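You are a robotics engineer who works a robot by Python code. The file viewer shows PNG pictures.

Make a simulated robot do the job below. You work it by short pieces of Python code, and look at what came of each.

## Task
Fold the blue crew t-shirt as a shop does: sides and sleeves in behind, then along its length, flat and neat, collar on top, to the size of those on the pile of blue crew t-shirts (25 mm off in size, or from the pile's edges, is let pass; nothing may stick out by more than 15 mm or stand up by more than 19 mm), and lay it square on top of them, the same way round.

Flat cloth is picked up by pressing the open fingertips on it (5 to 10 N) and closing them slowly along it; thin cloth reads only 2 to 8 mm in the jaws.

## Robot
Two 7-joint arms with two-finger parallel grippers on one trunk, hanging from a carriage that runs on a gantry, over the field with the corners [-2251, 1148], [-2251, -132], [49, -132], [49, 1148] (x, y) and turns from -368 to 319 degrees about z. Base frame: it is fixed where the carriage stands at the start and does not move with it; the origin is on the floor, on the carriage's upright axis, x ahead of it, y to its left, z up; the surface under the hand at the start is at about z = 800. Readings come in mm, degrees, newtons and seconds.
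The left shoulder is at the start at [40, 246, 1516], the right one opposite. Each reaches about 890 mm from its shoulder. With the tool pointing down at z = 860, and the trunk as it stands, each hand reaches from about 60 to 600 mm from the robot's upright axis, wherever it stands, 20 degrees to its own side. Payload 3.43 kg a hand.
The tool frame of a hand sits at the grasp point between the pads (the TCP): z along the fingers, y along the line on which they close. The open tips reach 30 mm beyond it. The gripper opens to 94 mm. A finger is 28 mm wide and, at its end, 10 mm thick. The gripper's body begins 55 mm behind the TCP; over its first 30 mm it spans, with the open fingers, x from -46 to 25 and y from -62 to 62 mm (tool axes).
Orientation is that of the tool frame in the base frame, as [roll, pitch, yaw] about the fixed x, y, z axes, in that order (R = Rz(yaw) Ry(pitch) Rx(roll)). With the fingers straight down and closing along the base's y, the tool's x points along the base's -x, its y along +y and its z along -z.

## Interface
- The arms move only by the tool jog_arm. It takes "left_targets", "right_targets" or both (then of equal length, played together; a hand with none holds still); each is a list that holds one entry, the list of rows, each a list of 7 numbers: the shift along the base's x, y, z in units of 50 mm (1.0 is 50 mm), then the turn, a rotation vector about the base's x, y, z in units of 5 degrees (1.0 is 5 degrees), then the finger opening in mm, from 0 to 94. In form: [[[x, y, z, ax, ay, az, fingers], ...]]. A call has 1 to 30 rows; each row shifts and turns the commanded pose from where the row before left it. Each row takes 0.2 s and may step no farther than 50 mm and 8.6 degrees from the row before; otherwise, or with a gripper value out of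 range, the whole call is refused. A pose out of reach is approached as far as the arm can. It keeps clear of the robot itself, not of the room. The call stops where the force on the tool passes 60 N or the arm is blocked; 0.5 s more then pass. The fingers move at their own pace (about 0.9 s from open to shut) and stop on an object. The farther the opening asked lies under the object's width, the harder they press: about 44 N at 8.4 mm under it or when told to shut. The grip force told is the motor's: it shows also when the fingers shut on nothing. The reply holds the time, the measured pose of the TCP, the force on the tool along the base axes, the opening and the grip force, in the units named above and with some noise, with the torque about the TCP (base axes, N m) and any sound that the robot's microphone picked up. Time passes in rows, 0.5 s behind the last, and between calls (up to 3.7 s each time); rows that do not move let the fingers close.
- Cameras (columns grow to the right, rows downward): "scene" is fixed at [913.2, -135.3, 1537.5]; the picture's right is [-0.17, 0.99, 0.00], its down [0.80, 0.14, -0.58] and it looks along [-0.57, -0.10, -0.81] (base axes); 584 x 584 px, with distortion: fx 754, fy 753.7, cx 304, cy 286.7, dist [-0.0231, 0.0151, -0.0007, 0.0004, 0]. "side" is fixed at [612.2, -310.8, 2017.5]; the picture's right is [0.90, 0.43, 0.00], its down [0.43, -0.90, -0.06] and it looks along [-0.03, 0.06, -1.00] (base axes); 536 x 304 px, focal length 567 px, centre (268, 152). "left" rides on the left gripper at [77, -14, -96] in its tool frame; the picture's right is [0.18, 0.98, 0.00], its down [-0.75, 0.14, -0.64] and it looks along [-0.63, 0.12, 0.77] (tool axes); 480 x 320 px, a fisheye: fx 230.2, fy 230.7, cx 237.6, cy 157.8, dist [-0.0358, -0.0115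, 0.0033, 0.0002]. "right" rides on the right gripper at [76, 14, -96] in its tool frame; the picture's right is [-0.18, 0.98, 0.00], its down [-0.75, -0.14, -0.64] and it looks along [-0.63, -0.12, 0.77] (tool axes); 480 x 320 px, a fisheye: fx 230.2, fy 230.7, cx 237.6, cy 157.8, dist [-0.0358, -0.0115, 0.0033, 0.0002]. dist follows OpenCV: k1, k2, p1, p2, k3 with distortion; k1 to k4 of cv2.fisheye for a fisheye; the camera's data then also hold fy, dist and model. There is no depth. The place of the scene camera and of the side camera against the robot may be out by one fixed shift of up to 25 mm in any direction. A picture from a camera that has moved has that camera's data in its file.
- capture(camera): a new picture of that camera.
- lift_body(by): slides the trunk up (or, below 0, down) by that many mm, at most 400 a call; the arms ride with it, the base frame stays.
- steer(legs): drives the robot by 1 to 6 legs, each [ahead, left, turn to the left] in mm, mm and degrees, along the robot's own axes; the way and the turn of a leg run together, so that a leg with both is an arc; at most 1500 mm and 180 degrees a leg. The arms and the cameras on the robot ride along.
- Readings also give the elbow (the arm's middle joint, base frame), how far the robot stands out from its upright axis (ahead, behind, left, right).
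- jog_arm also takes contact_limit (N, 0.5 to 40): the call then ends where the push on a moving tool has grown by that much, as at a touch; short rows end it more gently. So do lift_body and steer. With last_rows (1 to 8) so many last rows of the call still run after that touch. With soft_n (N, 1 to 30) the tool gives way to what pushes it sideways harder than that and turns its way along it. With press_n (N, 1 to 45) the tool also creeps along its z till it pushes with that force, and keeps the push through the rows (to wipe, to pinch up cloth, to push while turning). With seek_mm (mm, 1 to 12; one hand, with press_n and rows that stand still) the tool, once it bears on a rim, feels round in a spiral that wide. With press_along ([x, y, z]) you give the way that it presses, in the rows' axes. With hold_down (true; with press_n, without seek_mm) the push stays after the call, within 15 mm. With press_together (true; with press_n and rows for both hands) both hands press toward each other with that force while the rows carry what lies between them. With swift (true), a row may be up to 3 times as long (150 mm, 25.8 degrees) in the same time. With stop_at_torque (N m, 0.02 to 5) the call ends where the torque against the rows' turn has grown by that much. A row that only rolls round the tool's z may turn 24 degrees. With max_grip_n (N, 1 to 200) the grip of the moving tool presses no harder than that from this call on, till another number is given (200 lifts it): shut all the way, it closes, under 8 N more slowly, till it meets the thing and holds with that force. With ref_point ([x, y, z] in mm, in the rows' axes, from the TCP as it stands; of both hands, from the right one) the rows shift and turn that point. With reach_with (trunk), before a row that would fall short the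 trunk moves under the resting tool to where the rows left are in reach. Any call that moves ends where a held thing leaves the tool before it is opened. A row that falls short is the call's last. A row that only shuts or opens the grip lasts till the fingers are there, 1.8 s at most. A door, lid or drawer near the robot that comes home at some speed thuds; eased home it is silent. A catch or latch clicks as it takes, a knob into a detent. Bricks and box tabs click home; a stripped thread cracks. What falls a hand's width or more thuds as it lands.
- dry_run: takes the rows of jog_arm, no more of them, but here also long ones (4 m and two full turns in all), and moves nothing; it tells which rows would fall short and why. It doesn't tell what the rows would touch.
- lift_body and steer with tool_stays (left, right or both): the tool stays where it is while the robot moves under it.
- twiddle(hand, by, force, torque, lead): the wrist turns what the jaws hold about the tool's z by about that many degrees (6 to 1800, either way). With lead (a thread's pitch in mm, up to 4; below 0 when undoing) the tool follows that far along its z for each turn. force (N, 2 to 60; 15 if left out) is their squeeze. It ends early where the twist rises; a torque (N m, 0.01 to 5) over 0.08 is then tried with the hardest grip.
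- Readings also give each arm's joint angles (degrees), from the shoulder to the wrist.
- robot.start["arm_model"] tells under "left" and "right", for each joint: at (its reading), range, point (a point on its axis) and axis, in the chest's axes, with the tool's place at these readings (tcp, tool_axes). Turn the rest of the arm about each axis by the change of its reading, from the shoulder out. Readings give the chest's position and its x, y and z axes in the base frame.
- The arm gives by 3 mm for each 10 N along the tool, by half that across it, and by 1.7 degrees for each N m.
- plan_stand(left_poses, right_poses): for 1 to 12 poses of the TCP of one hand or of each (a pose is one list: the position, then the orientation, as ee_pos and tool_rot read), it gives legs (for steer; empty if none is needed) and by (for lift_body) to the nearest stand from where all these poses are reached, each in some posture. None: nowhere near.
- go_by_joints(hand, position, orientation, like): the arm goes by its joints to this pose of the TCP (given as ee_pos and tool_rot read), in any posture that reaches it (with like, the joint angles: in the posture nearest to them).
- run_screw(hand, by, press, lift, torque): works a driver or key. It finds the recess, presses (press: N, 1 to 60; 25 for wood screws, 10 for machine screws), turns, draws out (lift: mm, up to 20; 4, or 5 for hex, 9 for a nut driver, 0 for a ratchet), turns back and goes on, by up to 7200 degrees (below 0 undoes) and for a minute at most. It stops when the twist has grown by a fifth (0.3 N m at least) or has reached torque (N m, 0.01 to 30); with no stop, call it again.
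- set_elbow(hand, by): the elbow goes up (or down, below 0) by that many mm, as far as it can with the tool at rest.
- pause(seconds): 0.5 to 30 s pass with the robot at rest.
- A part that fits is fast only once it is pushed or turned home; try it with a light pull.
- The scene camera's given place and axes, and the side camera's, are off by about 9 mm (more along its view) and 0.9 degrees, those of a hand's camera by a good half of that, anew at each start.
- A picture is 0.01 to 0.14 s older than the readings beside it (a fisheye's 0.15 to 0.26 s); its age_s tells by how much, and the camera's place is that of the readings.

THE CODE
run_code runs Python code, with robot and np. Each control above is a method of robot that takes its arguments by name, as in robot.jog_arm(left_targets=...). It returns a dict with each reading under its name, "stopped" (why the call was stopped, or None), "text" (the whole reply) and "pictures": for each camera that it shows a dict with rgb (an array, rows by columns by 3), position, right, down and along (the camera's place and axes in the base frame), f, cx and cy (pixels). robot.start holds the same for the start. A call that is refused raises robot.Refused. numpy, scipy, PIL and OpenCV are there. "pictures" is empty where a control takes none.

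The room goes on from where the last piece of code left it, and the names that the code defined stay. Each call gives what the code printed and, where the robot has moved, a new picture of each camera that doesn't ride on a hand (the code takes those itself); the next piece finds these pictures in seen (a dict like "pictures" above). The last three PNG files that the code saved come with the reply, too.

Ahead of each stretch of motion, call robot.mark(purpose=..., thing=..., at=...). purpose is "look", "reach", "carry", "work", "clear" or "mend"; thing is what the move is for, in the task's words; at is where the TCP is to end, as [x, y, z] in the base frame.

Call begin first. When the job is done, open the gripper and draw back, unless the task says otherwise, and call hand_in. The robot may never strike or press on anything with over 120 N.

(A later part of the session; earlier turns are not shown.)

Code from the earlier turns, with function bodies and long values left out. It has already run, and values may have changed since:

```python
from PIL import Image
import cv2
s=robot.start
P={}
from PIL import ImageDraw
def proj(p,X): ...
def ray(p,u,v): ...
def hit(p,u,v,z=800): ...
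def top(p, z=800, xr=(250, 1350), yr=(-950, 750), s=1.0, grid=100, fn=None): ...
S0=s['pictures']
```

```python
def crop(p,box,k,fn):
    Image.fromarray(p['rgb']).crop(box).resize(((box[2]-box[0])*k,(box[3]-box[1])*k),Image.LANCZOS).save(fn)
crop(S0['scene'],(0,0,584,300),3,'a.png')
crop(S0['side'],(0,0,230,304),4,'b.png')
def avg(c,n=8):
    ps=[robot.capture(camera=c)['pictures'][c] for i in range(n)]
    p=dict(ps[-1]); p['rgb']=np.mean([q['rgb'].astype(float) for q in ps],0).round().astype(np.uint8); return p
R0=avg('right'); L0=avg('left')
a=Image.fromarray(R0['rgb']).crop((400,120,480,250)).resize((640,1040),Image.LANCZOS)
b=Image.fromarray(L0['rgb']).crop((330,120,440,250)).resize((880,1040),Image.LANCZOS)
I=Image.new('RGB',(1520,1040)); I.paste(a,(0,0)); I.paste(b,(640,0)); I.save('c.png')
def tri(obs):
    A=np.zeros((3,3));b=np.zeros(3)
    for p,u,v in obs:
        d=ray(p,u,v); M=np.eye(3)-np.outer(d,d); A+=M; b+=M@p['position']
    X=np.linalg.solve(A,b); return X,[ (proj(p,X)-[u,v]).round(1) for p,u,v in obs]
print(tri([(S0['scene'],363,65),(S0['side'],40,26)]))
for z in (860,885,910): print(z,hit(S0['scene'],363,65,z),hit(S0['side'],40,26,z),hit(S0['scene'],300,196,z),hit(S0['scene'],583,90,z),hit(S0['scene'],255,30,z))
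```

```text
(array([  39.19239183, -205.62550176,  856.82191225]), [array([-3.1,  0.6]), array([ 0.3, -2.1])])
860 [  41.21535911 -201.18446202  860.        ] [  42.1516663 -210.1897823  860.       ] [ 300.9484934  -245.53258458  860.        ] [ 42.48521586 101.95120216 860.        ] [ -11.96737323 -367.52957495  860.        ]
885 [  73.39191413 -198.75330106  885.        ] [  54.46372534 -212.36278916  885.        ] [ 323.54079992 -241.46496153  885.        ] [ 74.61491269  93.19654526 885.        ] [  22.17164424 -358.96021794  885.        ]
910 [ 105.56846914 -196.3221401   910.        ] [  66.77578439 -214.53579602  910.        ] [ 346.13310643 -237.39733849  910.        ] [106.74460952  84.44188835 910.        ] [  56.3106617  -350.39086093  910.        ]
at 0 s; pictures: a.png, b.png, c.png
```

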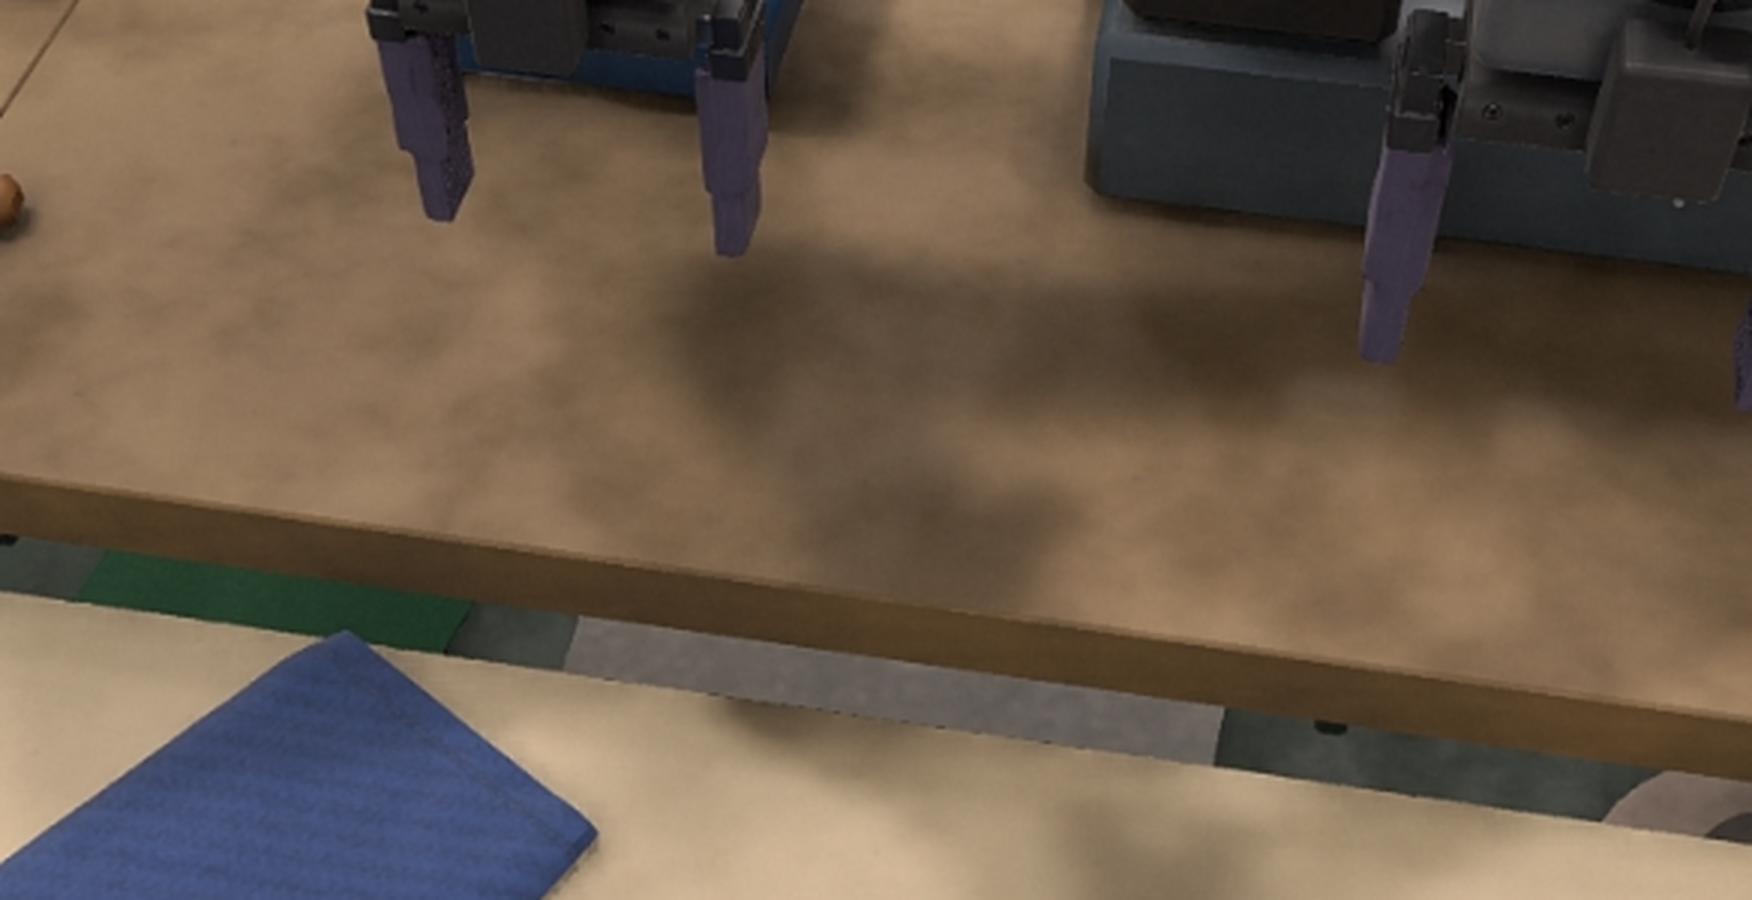

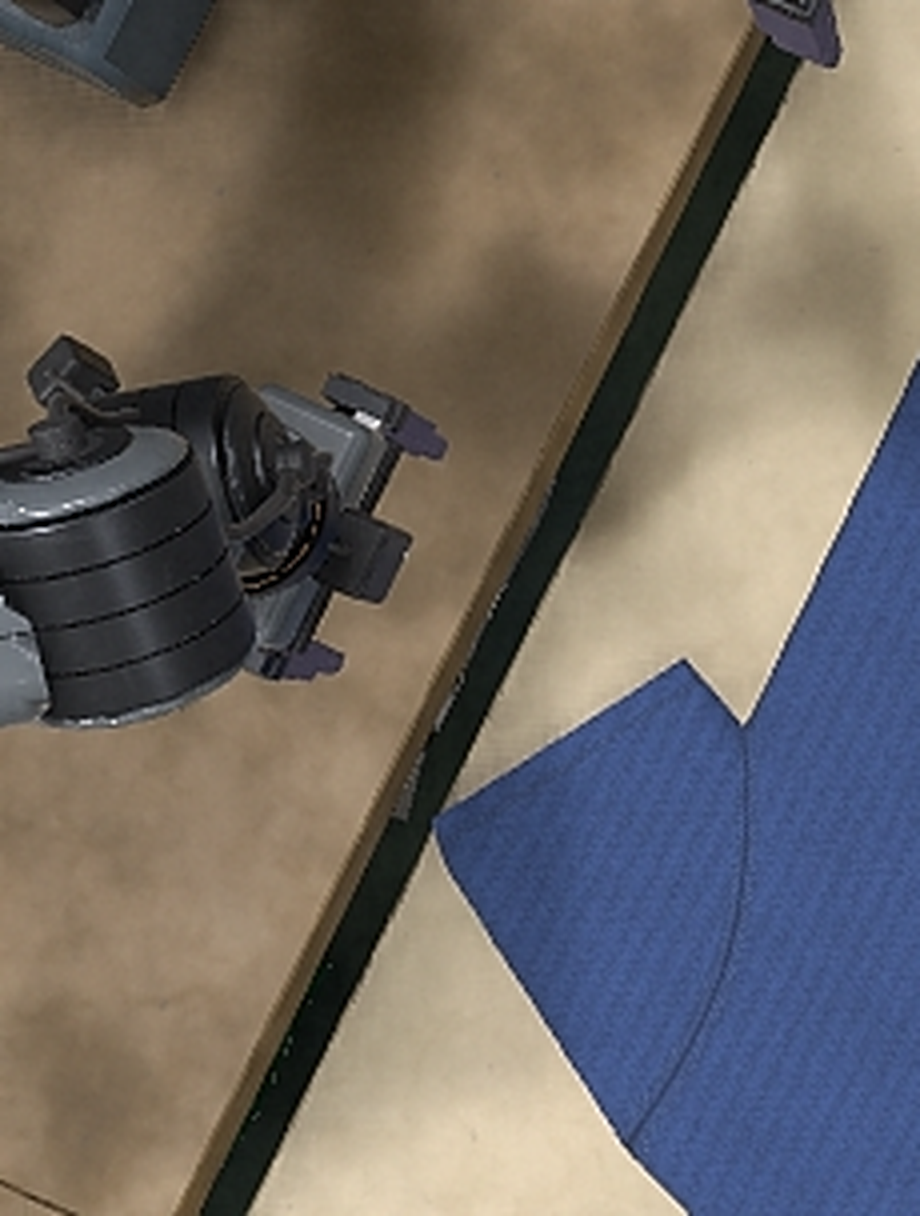

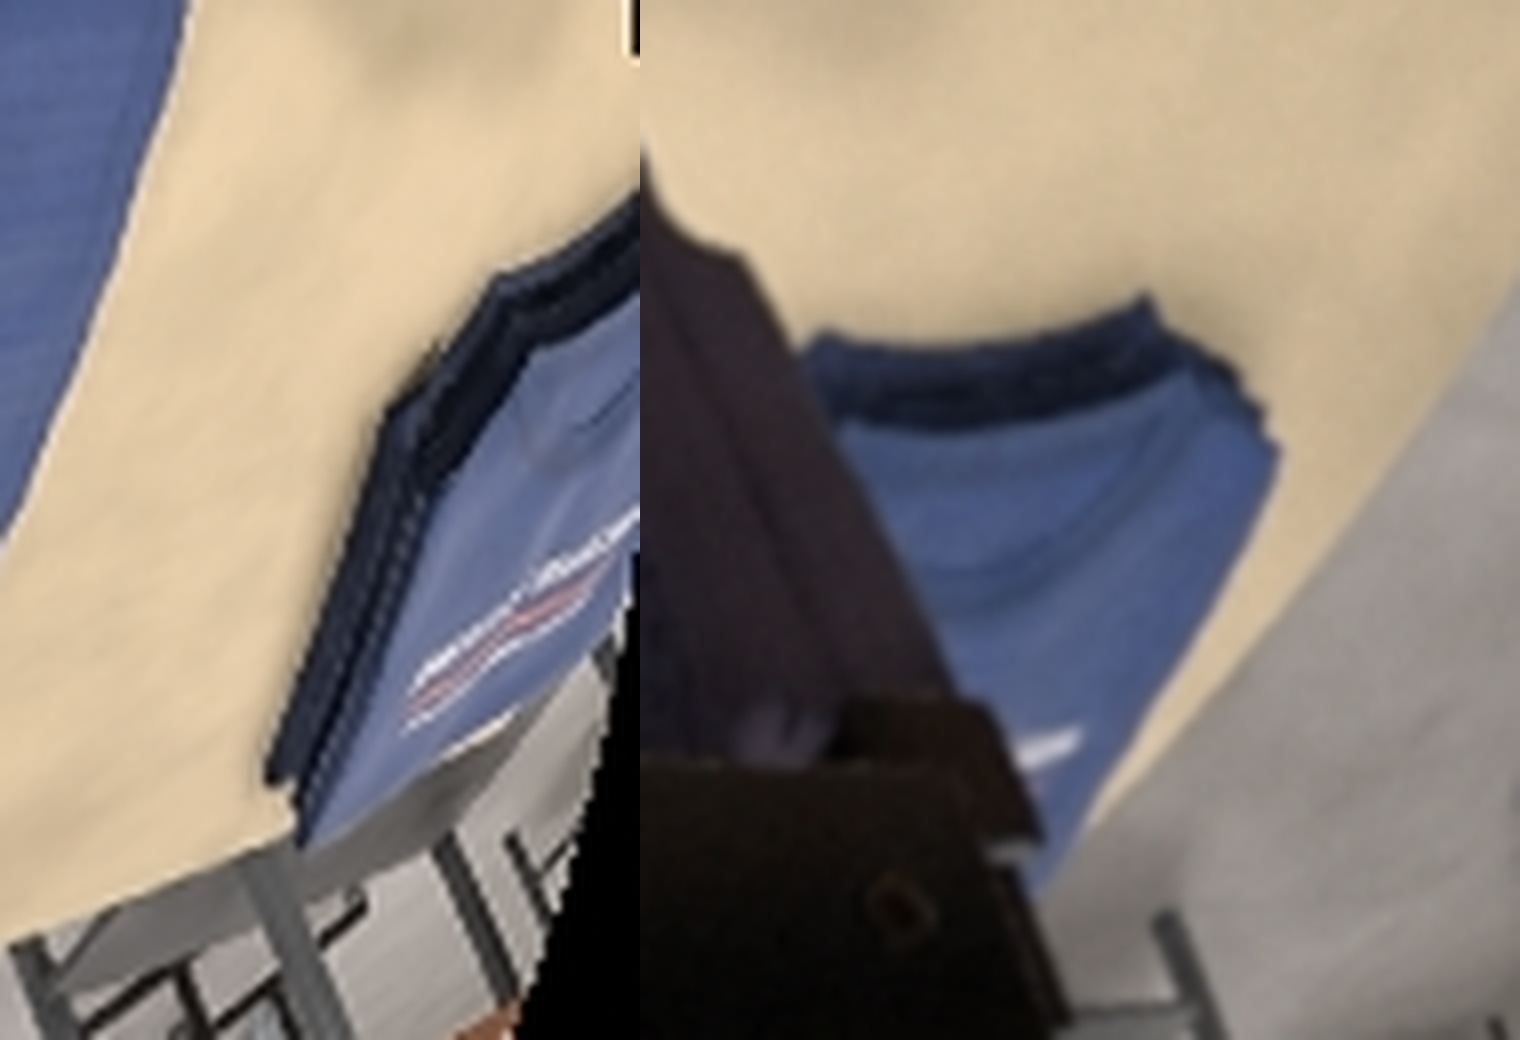

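```python
from scipy.spatial.transform import Rotation as Rot, Slerp
from scipy.optimize import least_squares
AM=robot.start['arm_model']
def rod(a,t):
    K=np.array([[0,-a[2],a[1]],[a[2],0,-a[0]],[-a[1],a[0],0]]); return np.eye(3)+np.sin(t)*K+(1-np.cos(t))*K@K
MM={h:dict(at=np.array(AM[h]['at']),P=np.array(AM[h]['point']),A=np.array([np.array(a)/np.linalg.norm(a) for a in AM[h]['axis']]),tcp=np.array(AM[h]['tcp']),T=np.array(AM[h]['tool_axes']).T,rg=np.array(AM[h]['range'])) for h in AM}
def fk(h,q,base=(0,0,0,1515.6)):
    m=MM[h]; R=np.eye(3); t=np.zeros(3); pts=[];ax=[]
    for i in range(7):
        pts.append(R@m['P'][i]+t); ax.append(R@m['A'][i])
        Ri=rod(m['A'][i],np.radians(q[i]-m['at'][i])); t=R@(m['P'][i]-Ri@m['P'][i])+t; R=R@Ri
    B=rod(np.array([0,0,1.]),np.radians(base[2])); o=np.array([base[0],base[1],base[3]])
    return B@(R@m['tcp']+t)+o, B@R@m['T'], np.array(pts)@B.T+o, np.array(ax)@B.T
def ik(h,p,R,base,q0=None,it=60,margin=2):
    m=MM[h]; q=np.array(m['at'] if q0 is None else q0,float); lo=m['rg'][:,0]+margin; hi=m['rg'][:,1]-margin; q=np.clip(q,lo,hi)
    for k in range(it):
        x,Rc,pts,ax=fk(h,q,base)
        e=np.r_[p-x,200*Rot.from_matrix(R@Rc.T).as_rotvec()]
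        if np.linalg.norm(e)<0.5: break
        J=np.vstack([np.cross(ax,x-pts).T,200*ax.T]); free=np.ones(7,bool)
        for _ in range(3):
            Jf=J*free; dq=np.degrees(Jf.T@np.linalg.solve(Jf@Jf.T+100*np.eye(6),e))
            b=((q<=lo)&(dq<0))|((q>=hi)&(dq>0))
            if not b.any(): break
            free&=~b
        dq*=min(1,20/(np.abs(dq).max()+1e-9)); q=np.clip(q+dq,lo,hi)
    return q,np.linalg.norm(e),pts[3]
def ikm(h,p,R,base,n=8,q0=None):
    rng=np.random.default_rng(0); m=MM[h]; out=[]
    for i in range(n):
        s0=(q0 if q0 is not None else m['at']) if i==0 else rng.uniform(m['rg'][:,0],m['rg'][:,1])*0.6+np.array([20,15,0,20,0,0,0])
        out.append(ik(h,np.array(p,float),R,base,s0))
    out.sort(key=lambda o:(o[1]>1,o[1] if o[1]>1 else -o[2][2])); return out
D0=np.diag([-1.,1,-1])
def ori(yaw=0,tilt=0,tdir=0):
    # yaw: turn about z from the start pose (closing along y, camera on the -x side); tilt: fingertips swung toward heading tdir
    a=np.array([np.sin(np.radians(tdir)),-np.cos(np.radians(tdir)),0])
    return rod(a,np.radians(tilt))@rod(np.array([0,0,1.]),np.radians(yaw))@D0
print(ori(0,30,0)[:,2])
for h in ('left','right'):
    x,R,pts,ax=fk(h,s[h+'_joint angles']); print(x,pts.round(0))
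def rpy(R): return Rot.from_matrix(R).as_euler('xyz',degrees=True)
print(robot.plan_stand(left_poses=[[460,20,830,*rpy(ori())],[660,20,830,*rpy(ori())]],right_poses=[[350,-490,830,*rpy(ori())],[770,-490,830,*rpy(ori(0,30))]]))
print(robot.plan_stand(left_poses=[[920,20,830,*rpy(ori())]]))
print(robot.plan_stand(left_poses=[[720,20,830,*rpy(ori())]],right_poses=[[720,-400,830,*rpy(ori())]]))
```

```text
[ 0.5        0.        -0.8660254]
[ 390.0832949   -39.90133431 1127.7404031 ] [[ 4.000e+01  1.730e+02  1.516e+03]
 [ 4.000e+01  2.460e+02  1.516e+03]
 [ 6.300e+01  2.350e+02  1.417e+03]
 [ 1.390e+02  1.890e+02  1.195e+03]
 [ 3.310e+02 -1.000e+00  1.285e+03]
 [ 3.900e+02 -4.000e+01  1.318e+03]
 [ 3.900e+02 -4.000e+01  1.263e+03]]
[ 289.44180041 -361.76253768 1050.08552756] [[  40. -173. 1516.]
 [  40. -246. 1516.]
 [  51. -343. 1487.]
 [ 104. -562. 1406.]
 [ 311. -392. 1309.]
 [ 290. -362. 1240.]
 [ 289. -362. 1185.]]
{'stopped': None, 'text': 'legs: None\nby: None', 'legs': None, 'by': None, 'pictures': {}}
{'stopped': None, 'text': 'legs: [[49.0, 150.0, 0.0], [0.0, 0.0, -90.0]]\nby: -300.0', 'legs': [[49.0, 150.0, 0.0], [0.0, 0.0, -90.0]], 'by': -300.0, 'pictures': {}}
{'stopped': None, 'text': 'legs: None\nby: None', 'legs': None, 'by': None, 'pictures': {}}
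at 0 s; pictures: scene, side
```

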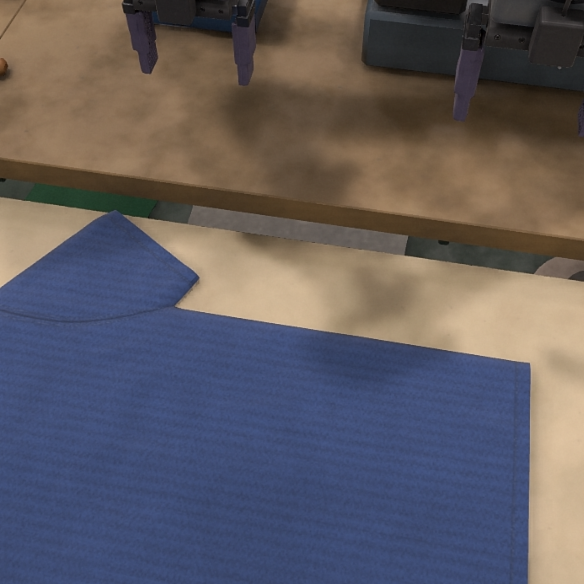

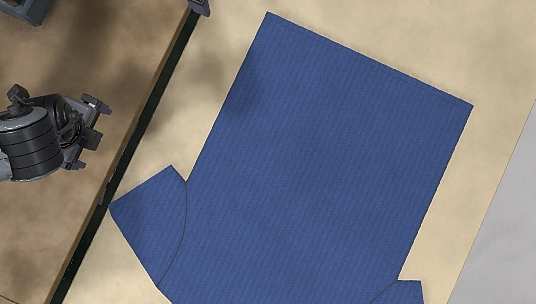

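```python
ST=dict(robot.start)
def upd(r,show=True):
    for k,v in r.items():
        if k not in('pictures','text'): ST[k]=v
    if show:
        print('t',r.get('time'),'stopped',r.get('stopped'),'base',r.get('robot x, y, heading'),'chest',r.get('chest position'))
        for h in('left','right'):
            if h+'_ee_pos' in r: print(' ',h,r[h+'_ee_pos'],r[h+'_tool_rot'],'F',r[h+'_contact_force'],'w',r[h+'_grip_width'],r[h+'_grip_force'],'elb',r[h+'_elbow'],'q',r[h+'_joint angles'])
    return r
def pose(h): return np.array(ST[h+'_ee_pos'],float),Rot.from_euler('xyz',ST[h+'_tool_rot'],degrees=True).as_matrix()
def rows_from(seq,start):
    p,R=start; out=[]
    for (p2,R2,g) in seq:
        out.append([*((np.array(p2)-p)/50),*(Rot.from_matrix(R2@R.T).as_rotvec(degrees=True)/5),float(g)]); p,R=np.array(p2,float),R2
    return [[float(x) for x in r] for r in out]
def ease(n):
    v=np.minimum(np.minimum(np.arange(n)+1,n-np.arange(n))/2.5,1); return np.cumsum(v)/v.sum()
def line(a,b,n,g0,g1=None):
    g1=g0 if g1 is None else g1
    rv=Rot.from_matrix(b[1]@a[1].T).as_rotvec()
    return [(np.array(a[0])+(np.array(b[0])-np.array(a[0]))*t,Rot.from_rotvec(rv*t).as_matrix()@a[1],g0+(g1-g0)*t) for t in ease(n)]
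def nrows(a,b,v=42,w=8):
    d=np.linalg.norm(np.array(b[0])-a[0]); an=np.degrees(Rot.from_matrix(b[1]@a[1].T).magnitude())
    return int(np.ceil(max(d/v,an/w)+1.7))
def go(L=None,R=None,dry=False,show=True,**kw):
    a={}
    if L is not None: a['left_targets']=[rows_from(L,pose('left'))]
    if R is not None: a['right_targets']=[rows_from(R,pose('right'))]
    if dry:
        r=robot.dry_run(**a); print(r['text']); return r
    return upd(robot.jog_arm(**a,**kw),show)
Lt=(np.array([470,190,1130.]),ori(35,12,35)); Rt=(np.array([330,-400,1060.]),ori(80,38,130))
n=max(nrows(pose('left'),Lt),nrows(pose('right'),Rt)); print(n)
Ls=line(pose('left'),Lt,n,94); Rs=line(pose('right'),Rt,n,94)
go(Ls,Rs,dry=True)
def fakecam(h,p,R):
    p0,R0_=np.array(s[h+'_ee_pos']),Rot.from_euler('xyz',s[h+'_tool_rot'],degrees=True).as_matrix(); c=dict(S0[h]); M=R@R0_.T
    c['position']=p+M@(S0[h]['position']-p0)
    for k in('right','down','along'): c[k]=M@S0[h][k]
    return c
c=fakecam('left',*Lt); print(c['position'],proj(c,[[596,382,850],[650,250,850],[980,350,850],[910,610,850],[590,520,850]]).round())
c=fakecam('right',*Rt); print(c['position'],proj(c,[[0,-100,900],[0,-50,1100],[0,0,1300],[0,0,1450],[0,300,1000]]).round())
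```

```text
13
every row is in reach
[ 399.25301412  123.2058442  1208.80770736] [[264. 119.]
 [199.  96.]
 [160. 178.]
 [235. 203.]
 [302. 150.]]
[ 334.99123105 -512.76372328 1112.75168552] [[341.  72.]
 [394. 141.]
 [430. 208.]
 [452. 248.]
 [340. 161.]]
at 0 s; pictures: scene, side
```

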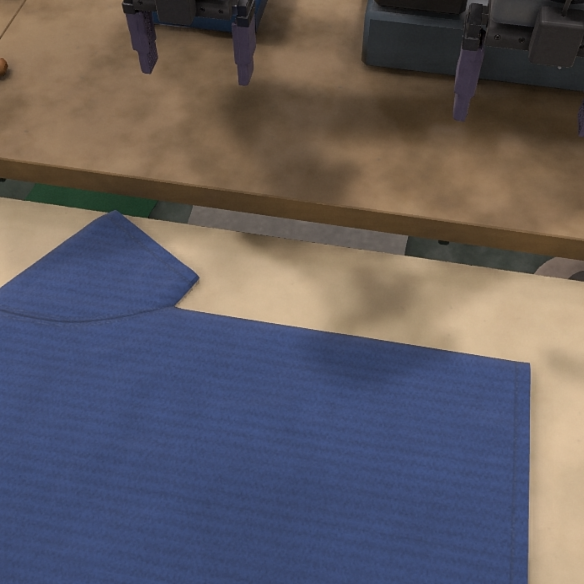

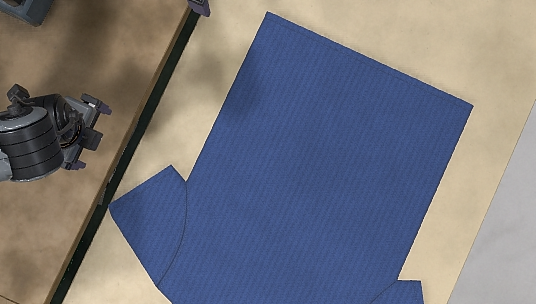

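```python
Lt=(np.array([480,200,1140.]),ori(38,22,38)); Rt=(np.array([335,-420,1050.]),ori(85,38,130))
n=max(nrows(pose('left'),Lt),nrows(pose('right'),Rt))
robot.mark(purpose='look',thing='pile of blue crew t-shirts, and the room under the trunk',at=[480,200,1140])
go(line(pose('left'),Lt,n,94),line(pose('right'),Rt,n,94,40))
L1=avg('left'); R1=avg('right')
def big(p,fn,k=3): Image.fromarray(p['rgb']).resize((p['rgb'].shape[1]*k,p['rgb'].shape[0]*k),Image.LANCZOS).save(fn)
big(L1,'a.png'); big(R1,'b.png'); top(L1,z=850,xr=(500,1100),yr=(150,750),s=1.8,grid=50,fn='c.png')
```

```text
t 3.7 stopped None base [0.0, -1.6, -0.0] chest [-0.0, 0.0, 1516.0]
  left [479.8, 199.9, 1140.3] [179.7, 22.1, -142.1] F [-1.6, 0.3, 0.5] w 94.0 0.1 elb [144.0, 355.0, 1211.0] q [14.3, 21.7, -34.4, 111.9, 18.5, -105.5, 53.7]
  right [335.5, -420.2, 1050.4] [151.2, 25.9, -101.5] F [1.3, 1.4, -1.0] w 38.9 0.0 elb [191.0, -531.0, 1407.0] q [52.3, 62.0, -79.7, 71.4, -84.4, 22.8, 7.6]
at 4 s; pictures: scene, side, a.png, b.png, c.png
```

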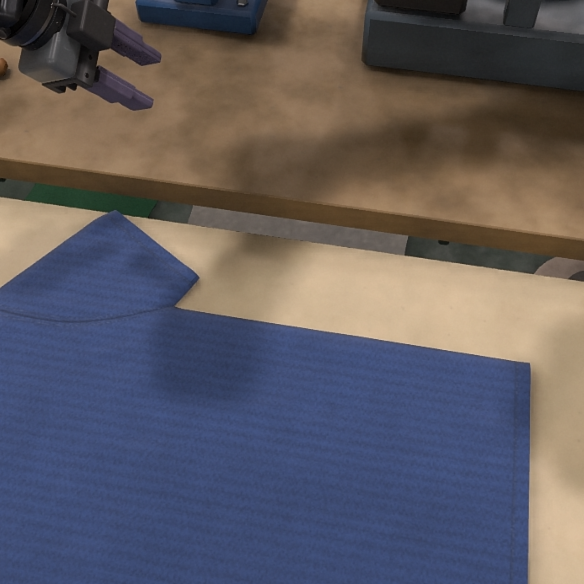

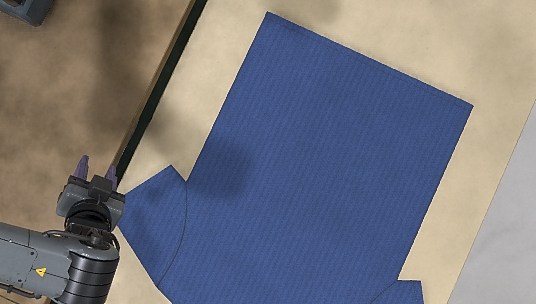

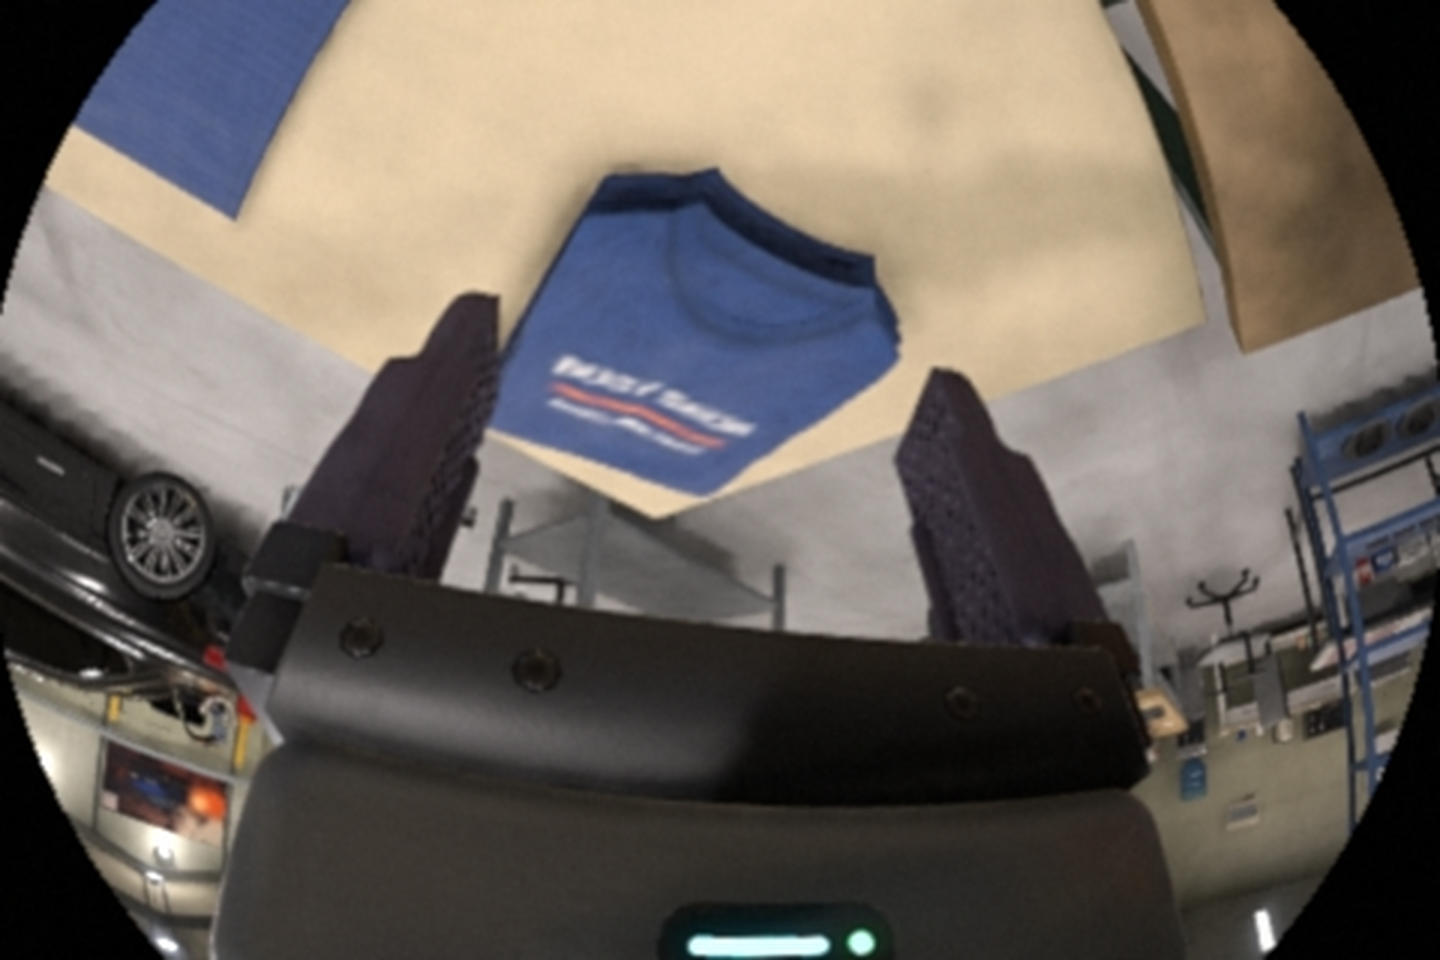

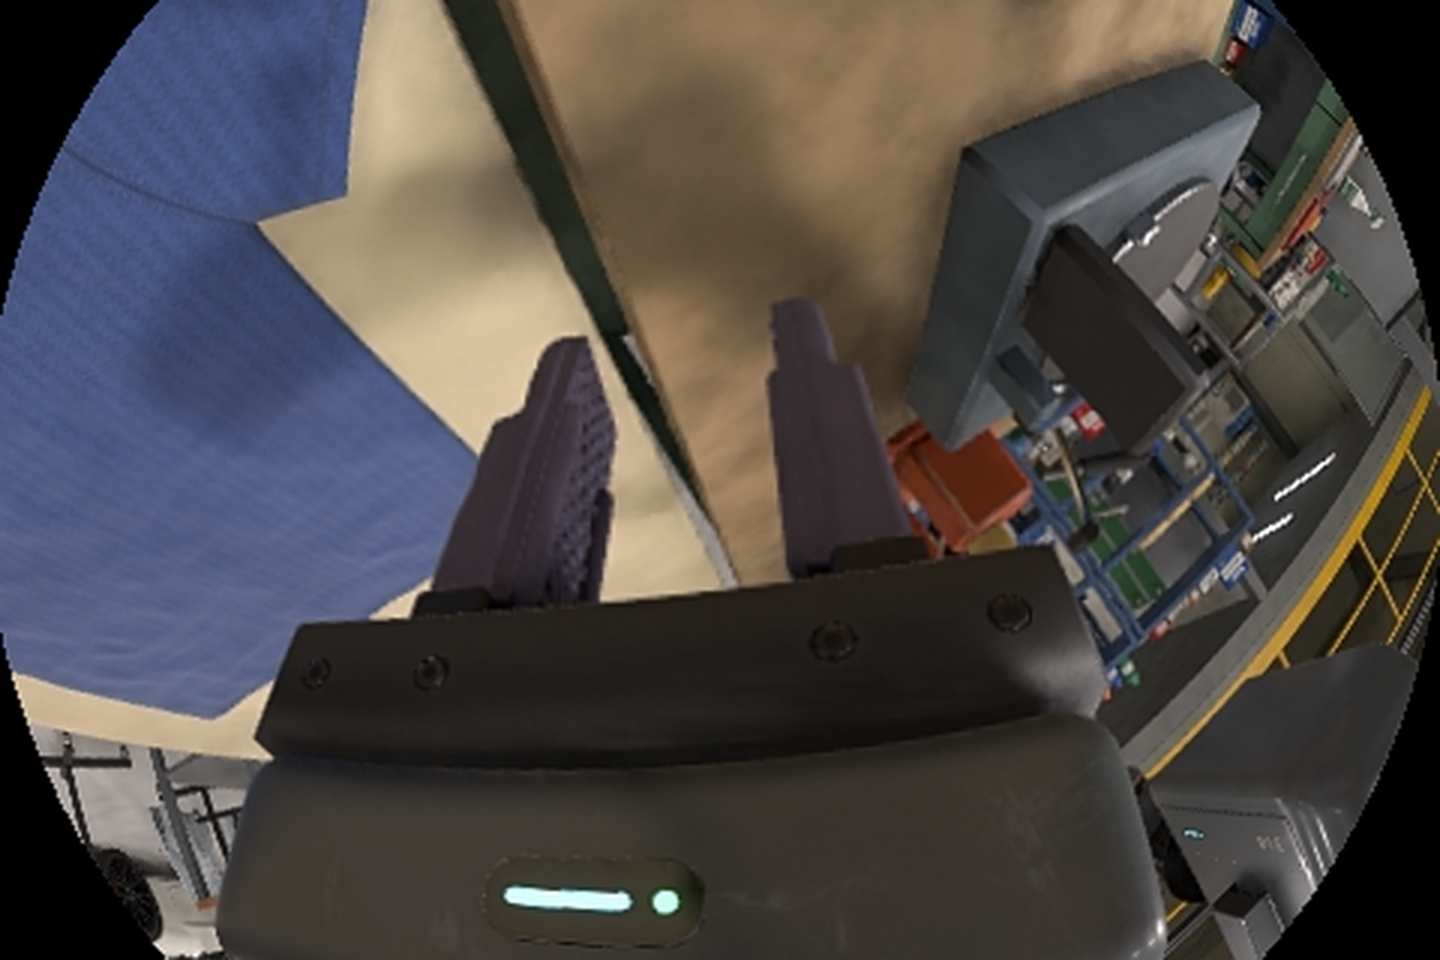

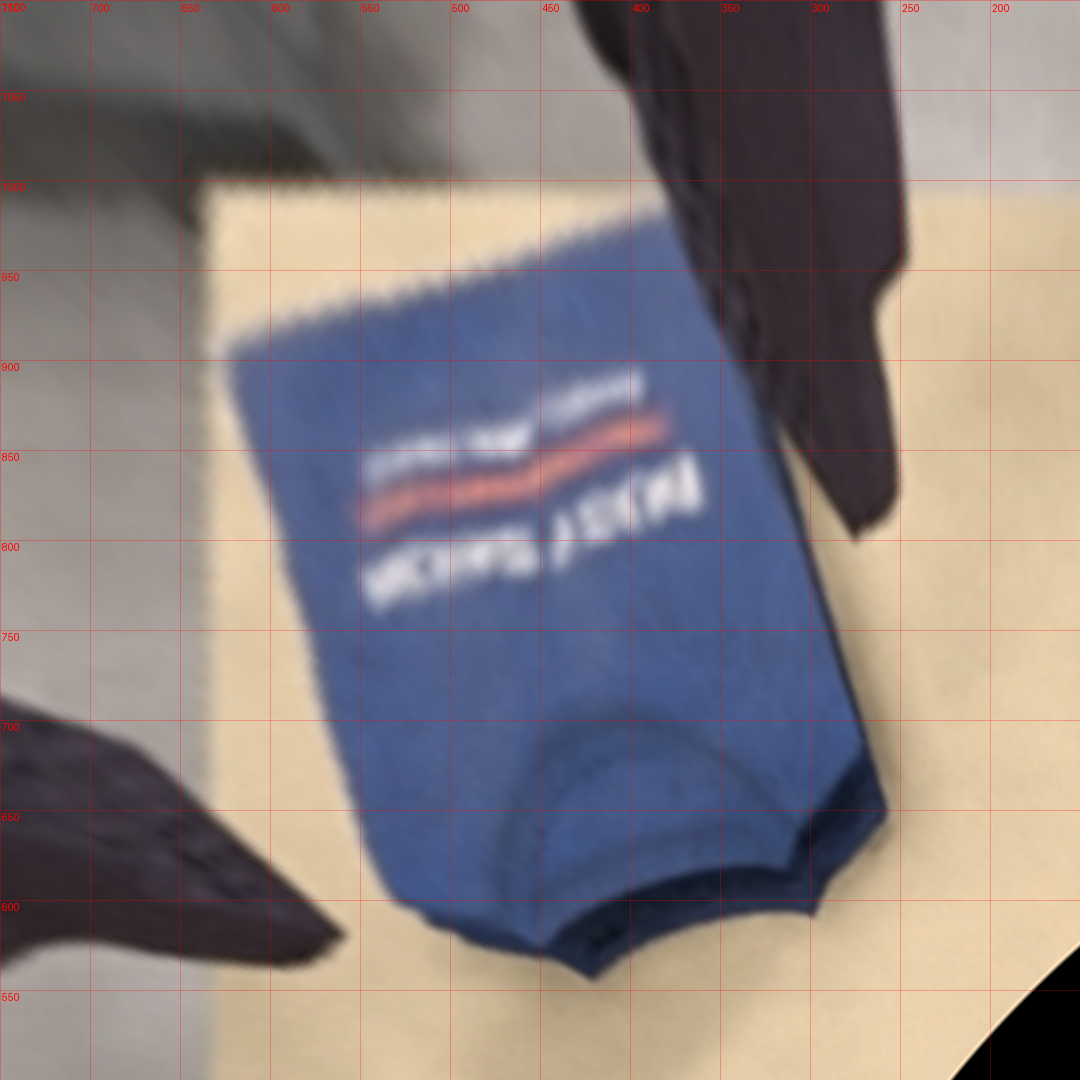

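```python
f3=lambda u,v:((u+.5)/3-.5,(v+.5)/3-.5)
cr=lambda u,v:(400+(u+.5)/8-.5,120+(v+.5)/8-.5)
cl=lambda u,v:(330+(u-640+.5)/8-.5,120+(v+.5)/8-.5)
print('neckR top',tri([(L1,*f3(700,199)),(R0,*cr(530,350))]))
print('neckR bot',tri([(L1,*f3(717,168)),(R0,*cr(497,277))]), hit(L1,*f3(717,168)))
print('neckL top',tri([(L1,*f3(874,287)),(L0,*cl(1190,372))]))
print('neckL bot',tri([(L1,*f3(874,256)),(L0,*cl(1147,292))]), hit(L1,*f3(874,256)))
print('print',tri([(L1,*f3(552,385)),(R0,*cr(412,708))]))
print('hemF',hit(L1,*f3(236,220)),hit(R1,*f3(214,718)),'tablecorner',hit(L1,*f3(655,518)),hit(L1,*f3(1205,323)))
print('bench corner',[hit(L1,*f3(1245,352),z) for z in(850,870,890)])
print('mach base corner',tri([(R1,*f3(962,152)),(S0['scene'],363,65),(S0['side'],40,26)]))
print('mach base top corner',tri([(R1,*f3(1040,218)),(S0['scene'],369,13)]))
def atx(p,u,v,x):
    D=ray(p,u,v); o=p['position']; return (o+D*(x-o[0])/D[0]).round()
for n_,uv in dict(blk1=(1143,455),blk2=(1212,372),blk0=(1068,226),knob=(1085,535),rod=(1058,430),orange=(1033,487),orange2=(955,550),tr1=(1250,678),tr2=(1385,645),tr3=(1160,790),tr4=(1215,720)).items():
    print(n_,[atx(R1,*f3(*uv),x) for x in(90,30,0,-60)])
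crop(R1,(290,0,480,320),5,'a.png')
```

```text
neckR top (array([632.72114094, 323.92679972, 825.61977131]), [array([-0.5,  0.2]), array([ 0.1, -0.3])])
neckR bot (array([625.86363977, 329.68251373, 788.11655407]), [array([-0.6,  0.3]), array([ 0.1, -0.4])]) [617.98074502 324.10609128 800.        ]
neckL top (array([580.28907149, 461.8978792 , 834.47092082]), [array([-0.4,  0. ]), array([ 0.2, -0.2])])
neckL bot (array([588.40995893, 484.4692582 , 775.25026118]), [array([-0.3,  0. ]), array([ 0.2, -0.1])]) [576.95593263 463.84537618 800.        ]
print (array([869.09104646, 382.52712576, 844.87692004]), [array([ 0.6, -0.4]), array([-0.1,  0.5])])
hemF [955.82394545  39.59588541 800.        ] [934.92459139  36.54647685 800.        ] tablecorner [1079.40314944  706.33081684  800.        ] [331.45875241 706.37596212 800.        ]
bench corner [array([303.80177426, 699.49334126, 850.        ]), array([309.45582578, 666.67802037, 870.        ]), array([315.1098773 , 633.86269948, 890.        ])]
mach base corner (array([  40.66701724, -205.0563875 ,  854.62588665]), [array([ 2.2, -0. ]), array([-2.9,  2.6]), array([ 1.5, -1.8])])
mach base top corner (array([  32.87772133, -198.87663166,  930.27588931]), [array([3. , 0.9]), array([-0.2,  5.1])])
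blk1 [array([  90., -177., 1087.]), array([  30.,  -94., 1084.]), array([   0.,  -52., 1082.]), array([ -60.,   31., 1079.])]
blk2 [array([  90., -274., 1083.]), array([  30., -214., 1080.]), array([   0., -184., 1078.]), array([ -60., -123., 1074.])]
blk0 [array([  90., -268.,  973.]), array([  30., -206.,  944.]), array([   0., -175.,  929.]), array([ -60., -113.,  900.])]
knob [array([  90.,  -49., 1101.]), array([  30.,   64., 1101.]), array([   0.,  121., 1101.]), array([ -60.,  234., 1102.])]
rod [array([  90., -113., 1032.]), array([  30.,  -14., 1016.]), array([   0.,   35., 1008.]), array([-60., 133., 992.])]
orange [array([  90.,  -25., 1043.]), array([  30.,   94., 1030.]), array([   0.,  153., 1023.]), array([ -60.,  272., 1010.])]
orange2 [array([  90.,  236., 1019.]), array([  30.,  416., 1001.]), array([  0., 505., 991.]), array([-60., 685., 973.])]
tr1 [array([  90., -140., 1256.]), array([  30.,  -48., 1292.]), array([   0.,   -2., 1311.]), array([ -60.,   90., 1347.])]
tr2 [array([  90., -278., 1259.]), array([  30., -219., 1297.]), array([   0., -189., 1315.]), array([ -60., -130., 1353.])]
tr3 [array([  90.,  106., 1368.]), array([  30.,  256., 1431.]), array([   0.,  331., 1462.]), array([ -60.,  480., 1525.])]
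tr4 [array([  90.,  -66., 1286.]), array([  30.,   43., 1330.]), array([   0.,   97., 1352.]), array([ -60.,  206., 1396.])]
at 4 s; pictures: a.png
```

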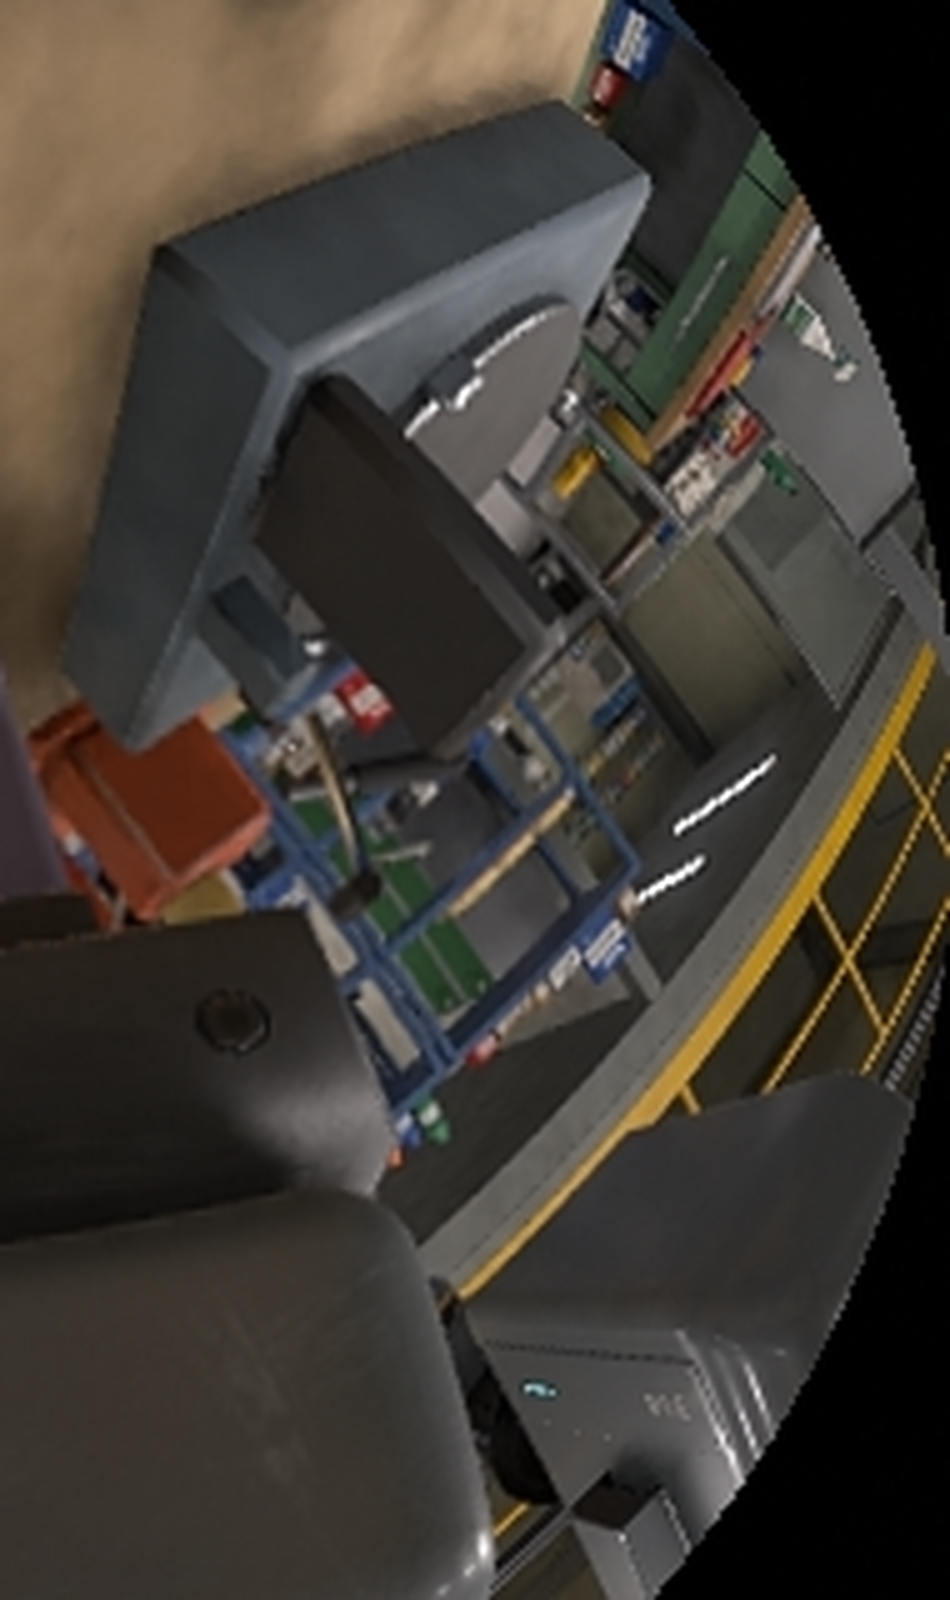

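```python
SC1=seen['scene']; SD1=seen['side']
def toolR(p,h):
    # tool axes from nominal camera axes
    c=S0[h]; R0_=Rot.from_euler('xyz',s[h+'_tool_rot'],degrees=True).as_matrix()
    C0=np.stack([c['right'],c['down'],c['along']],1); C=np.stack([p['right'],p['down'],p['along']],1)
    return C@np.linalg.inv(C0)@R0_
def corr(p,c):
    q=dict(p); C=np.stack([p['right'],p['down'],p['along']],1)
    C2=C@Rot.from_rotvec(c[:3],degrees=True).as_matrix()
    q['right'],q['down'],q['along']=C2.T; q['position']=np.asarray(p['position'])+C@c[3:]; return q
pics=dict(sd=(S0['side'],'side'),sc=(S0['scene'],'scene'),L0=(L0,'left'),L1=(L1,'left'),R0=(R0,'right'),R1=(R1,'right'))
obs={
'hemN':dict(sd=f3(802,34),sc=(530.3,363),L0=f3(812,239),R0=f3(1271,346)),
'hemF':dict(sd=f3(1421,318),L1=f3(236,220),R1=f3(214,718)),
'pitN':dict(sd=f3(558,545),sc=(175,307),L0=f3(247,184),R0=f3(733,407),R1=f3(259,222)),
'slN1':dict(sd=f3(514,494),sc=f3(598,833),L0=f3(261,125),R0=f3(751,340),R1=f3(347,195)),
'slN2':dict(sd=f3(326,620),sc=f3(347,630),L0=f3(145,42),R0=f3(489,252)),
'tabNL':dict(L0=f3(1392,322),L1=f3(1205,323)),
'nRb':dict(L1=f3(717,168),R0=cr(497,277),L0=cl(820,330)),
'nLb':dict(L1=f3(874,256),L0=cl(1147,292)),
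'nRt':dict(L1=f3(700,199),R0=cr(530,350)),
'nLt':dict(L1=f3(874,287),L0=cl(1190,372)),
'print':dict(L1=f3(552,385),R0=cr(412,708)),
'mb':dict(R1=f3(962,152),sc=(363,65),sd=(40,26)),
}
names=list(obs); cams=['side','scene','left','right']
X0=np.array([tri([(pics[k][0],*uv) for k,uv in obs[n].items()])[0] for n in names])
zpri=dict(hemN=802,hemF=802,pitN=802,slN1=802,slN2=802,tabNL=800,nRb=802,nLb=802)
def res(v):
    c={k:v[6*i:6*i+6] for i,k in enumerate(cams)}; X=v[24:].reshape(-1,3); r=[]
    for n,x in zip(names,X):
        for k,uv in obs[n].items(): r+=list((proj(corr(pics[k][0],c[pics[k][1]]),x)-uv)/(0.6 if n!='mb' else 2))
        if n in zpri: r.append((x[2]-zpri[n])/2.5)
    for k in cams: r+=list(c[k][:3]/(0.6 if k in('side','scene') else 0.4))+list(c[k][3:]/(12 if k in('side','scene') else 3))
    return np.array(r)
sol=least_squares(res,np.r_[np.zeros(24),X0.ravel()],loss='soft_l1')
CAL={k:sol.x[6*i:6*i+6] for i,k in enumerate(cams)}
np.set_printoptions(suppress=True,precision=2,linewidth=160)
print(CAL); 
for n,x in zip(names,sol.x[24:].reshape(-1,3)): print(n,x,{k:(proj(corr(pics[k][0],CAL[pics[k][1]]),x)-uv).round(1).tolist() for k,uv in obs[n].items()})
C=lambda p,k:corr(p,CAL[k])
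top(C(L1,'left'),z=842,xr=(500,1100),yr=(150,750),s=1.8,grid=50,fn='a.png')
top(C(S0['side'],'side'),z=802,xr=(250,1100),yr=(-750,150),s=1.5,grid=50,fn='b.png')
top(C(L0,'left'),z=802,xr=(250,1100),yr=(-750,150),s=1.5,grid=50,fn='c.png')
```

```text
{'side': array([-0.02,  0.04,  0.26,  0.11, -0.86, -8.98]), 'scene': array([-0.34,  0.06, -0.71, -5.05, -6.52,  3.65]), 'left': array([ 0.47,  0.4 ,  0.21, -0.42,  0.37, -4.29]), 'right': array([-0.03,  0.09, -0.16,  4.64, -0.29, -7.3 ])}
hemN [448.26  39.2  802.33] {'sd': [0.4, 0.0], 'sc': [0.0, -0.1], 'L0': [-0.0, -0.3], 'R0': [-0.1, 0.1]}
hemF [942.03  39.12 802.17] {'sd': [-0.0, -0.3], 'L1': [-0.0, -0.1], 'R1': [-0.6, 0.1]}
pitN [ 446.94 -373.78  800.3 ] {'sd': [0.4, 0.2], 'sc': [-0.3, -0.3], 'L0': [0.1, -0.2], 'R0': [0.3, -0.4], 'R1': [-0.2, 0.3]}
slN1 [ 401.93 -355.89  802.72] {'sd': [-0.4, 0.8], 'sc': [0.1, 0.0], 'L0': [0.2, 0.4], 'R0': [0.2, 0.1], 'R1': [0.2, -0.2]}
slN2 [ 316.81 -490.3   801.41] {'sd': [-0.3, -1.3], 'sc': [0.0, 0.4], 'L0': [-0.6, 0.1], 'R0': [-0.2, 0.1]}
tabNL [319.32 706.59 799.18] {'L0': [-0.2, 1.7], 'L1': [0.8, -0.3]}
nRb [610.33 319.78 801.94] {'L1': [-0.4, 0.1], 'R0': [0.1, -0.3], 'L0': [0.3, -0.1]}
nLb [568.13 459.12 801.97] {'L1': [0.1, -0.0], 'L0': [-0.1, 0.1]}
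nRt [616.85 314.19 838.75] {'L1': [-0.1, 0.0], 'R0': [0.1, -0.2]}
nLt [561.23 438.03 857.63] {'L1': [0.0, -0.0], 'L0': [-0.0, 0.0]}
print [843.57 369.3  858.06] {'L1': [0.2, -0.1], 'R0': [-0.1, 0.3]}
mb [  37.78 -208.69  855.7 ] {'R1': [0.7, 0.0], 'sc': [0.7, 0.2], 'sd': [-0.1, 1.2]}
at 4 s; pictures: a.png, b.png, c.png
```

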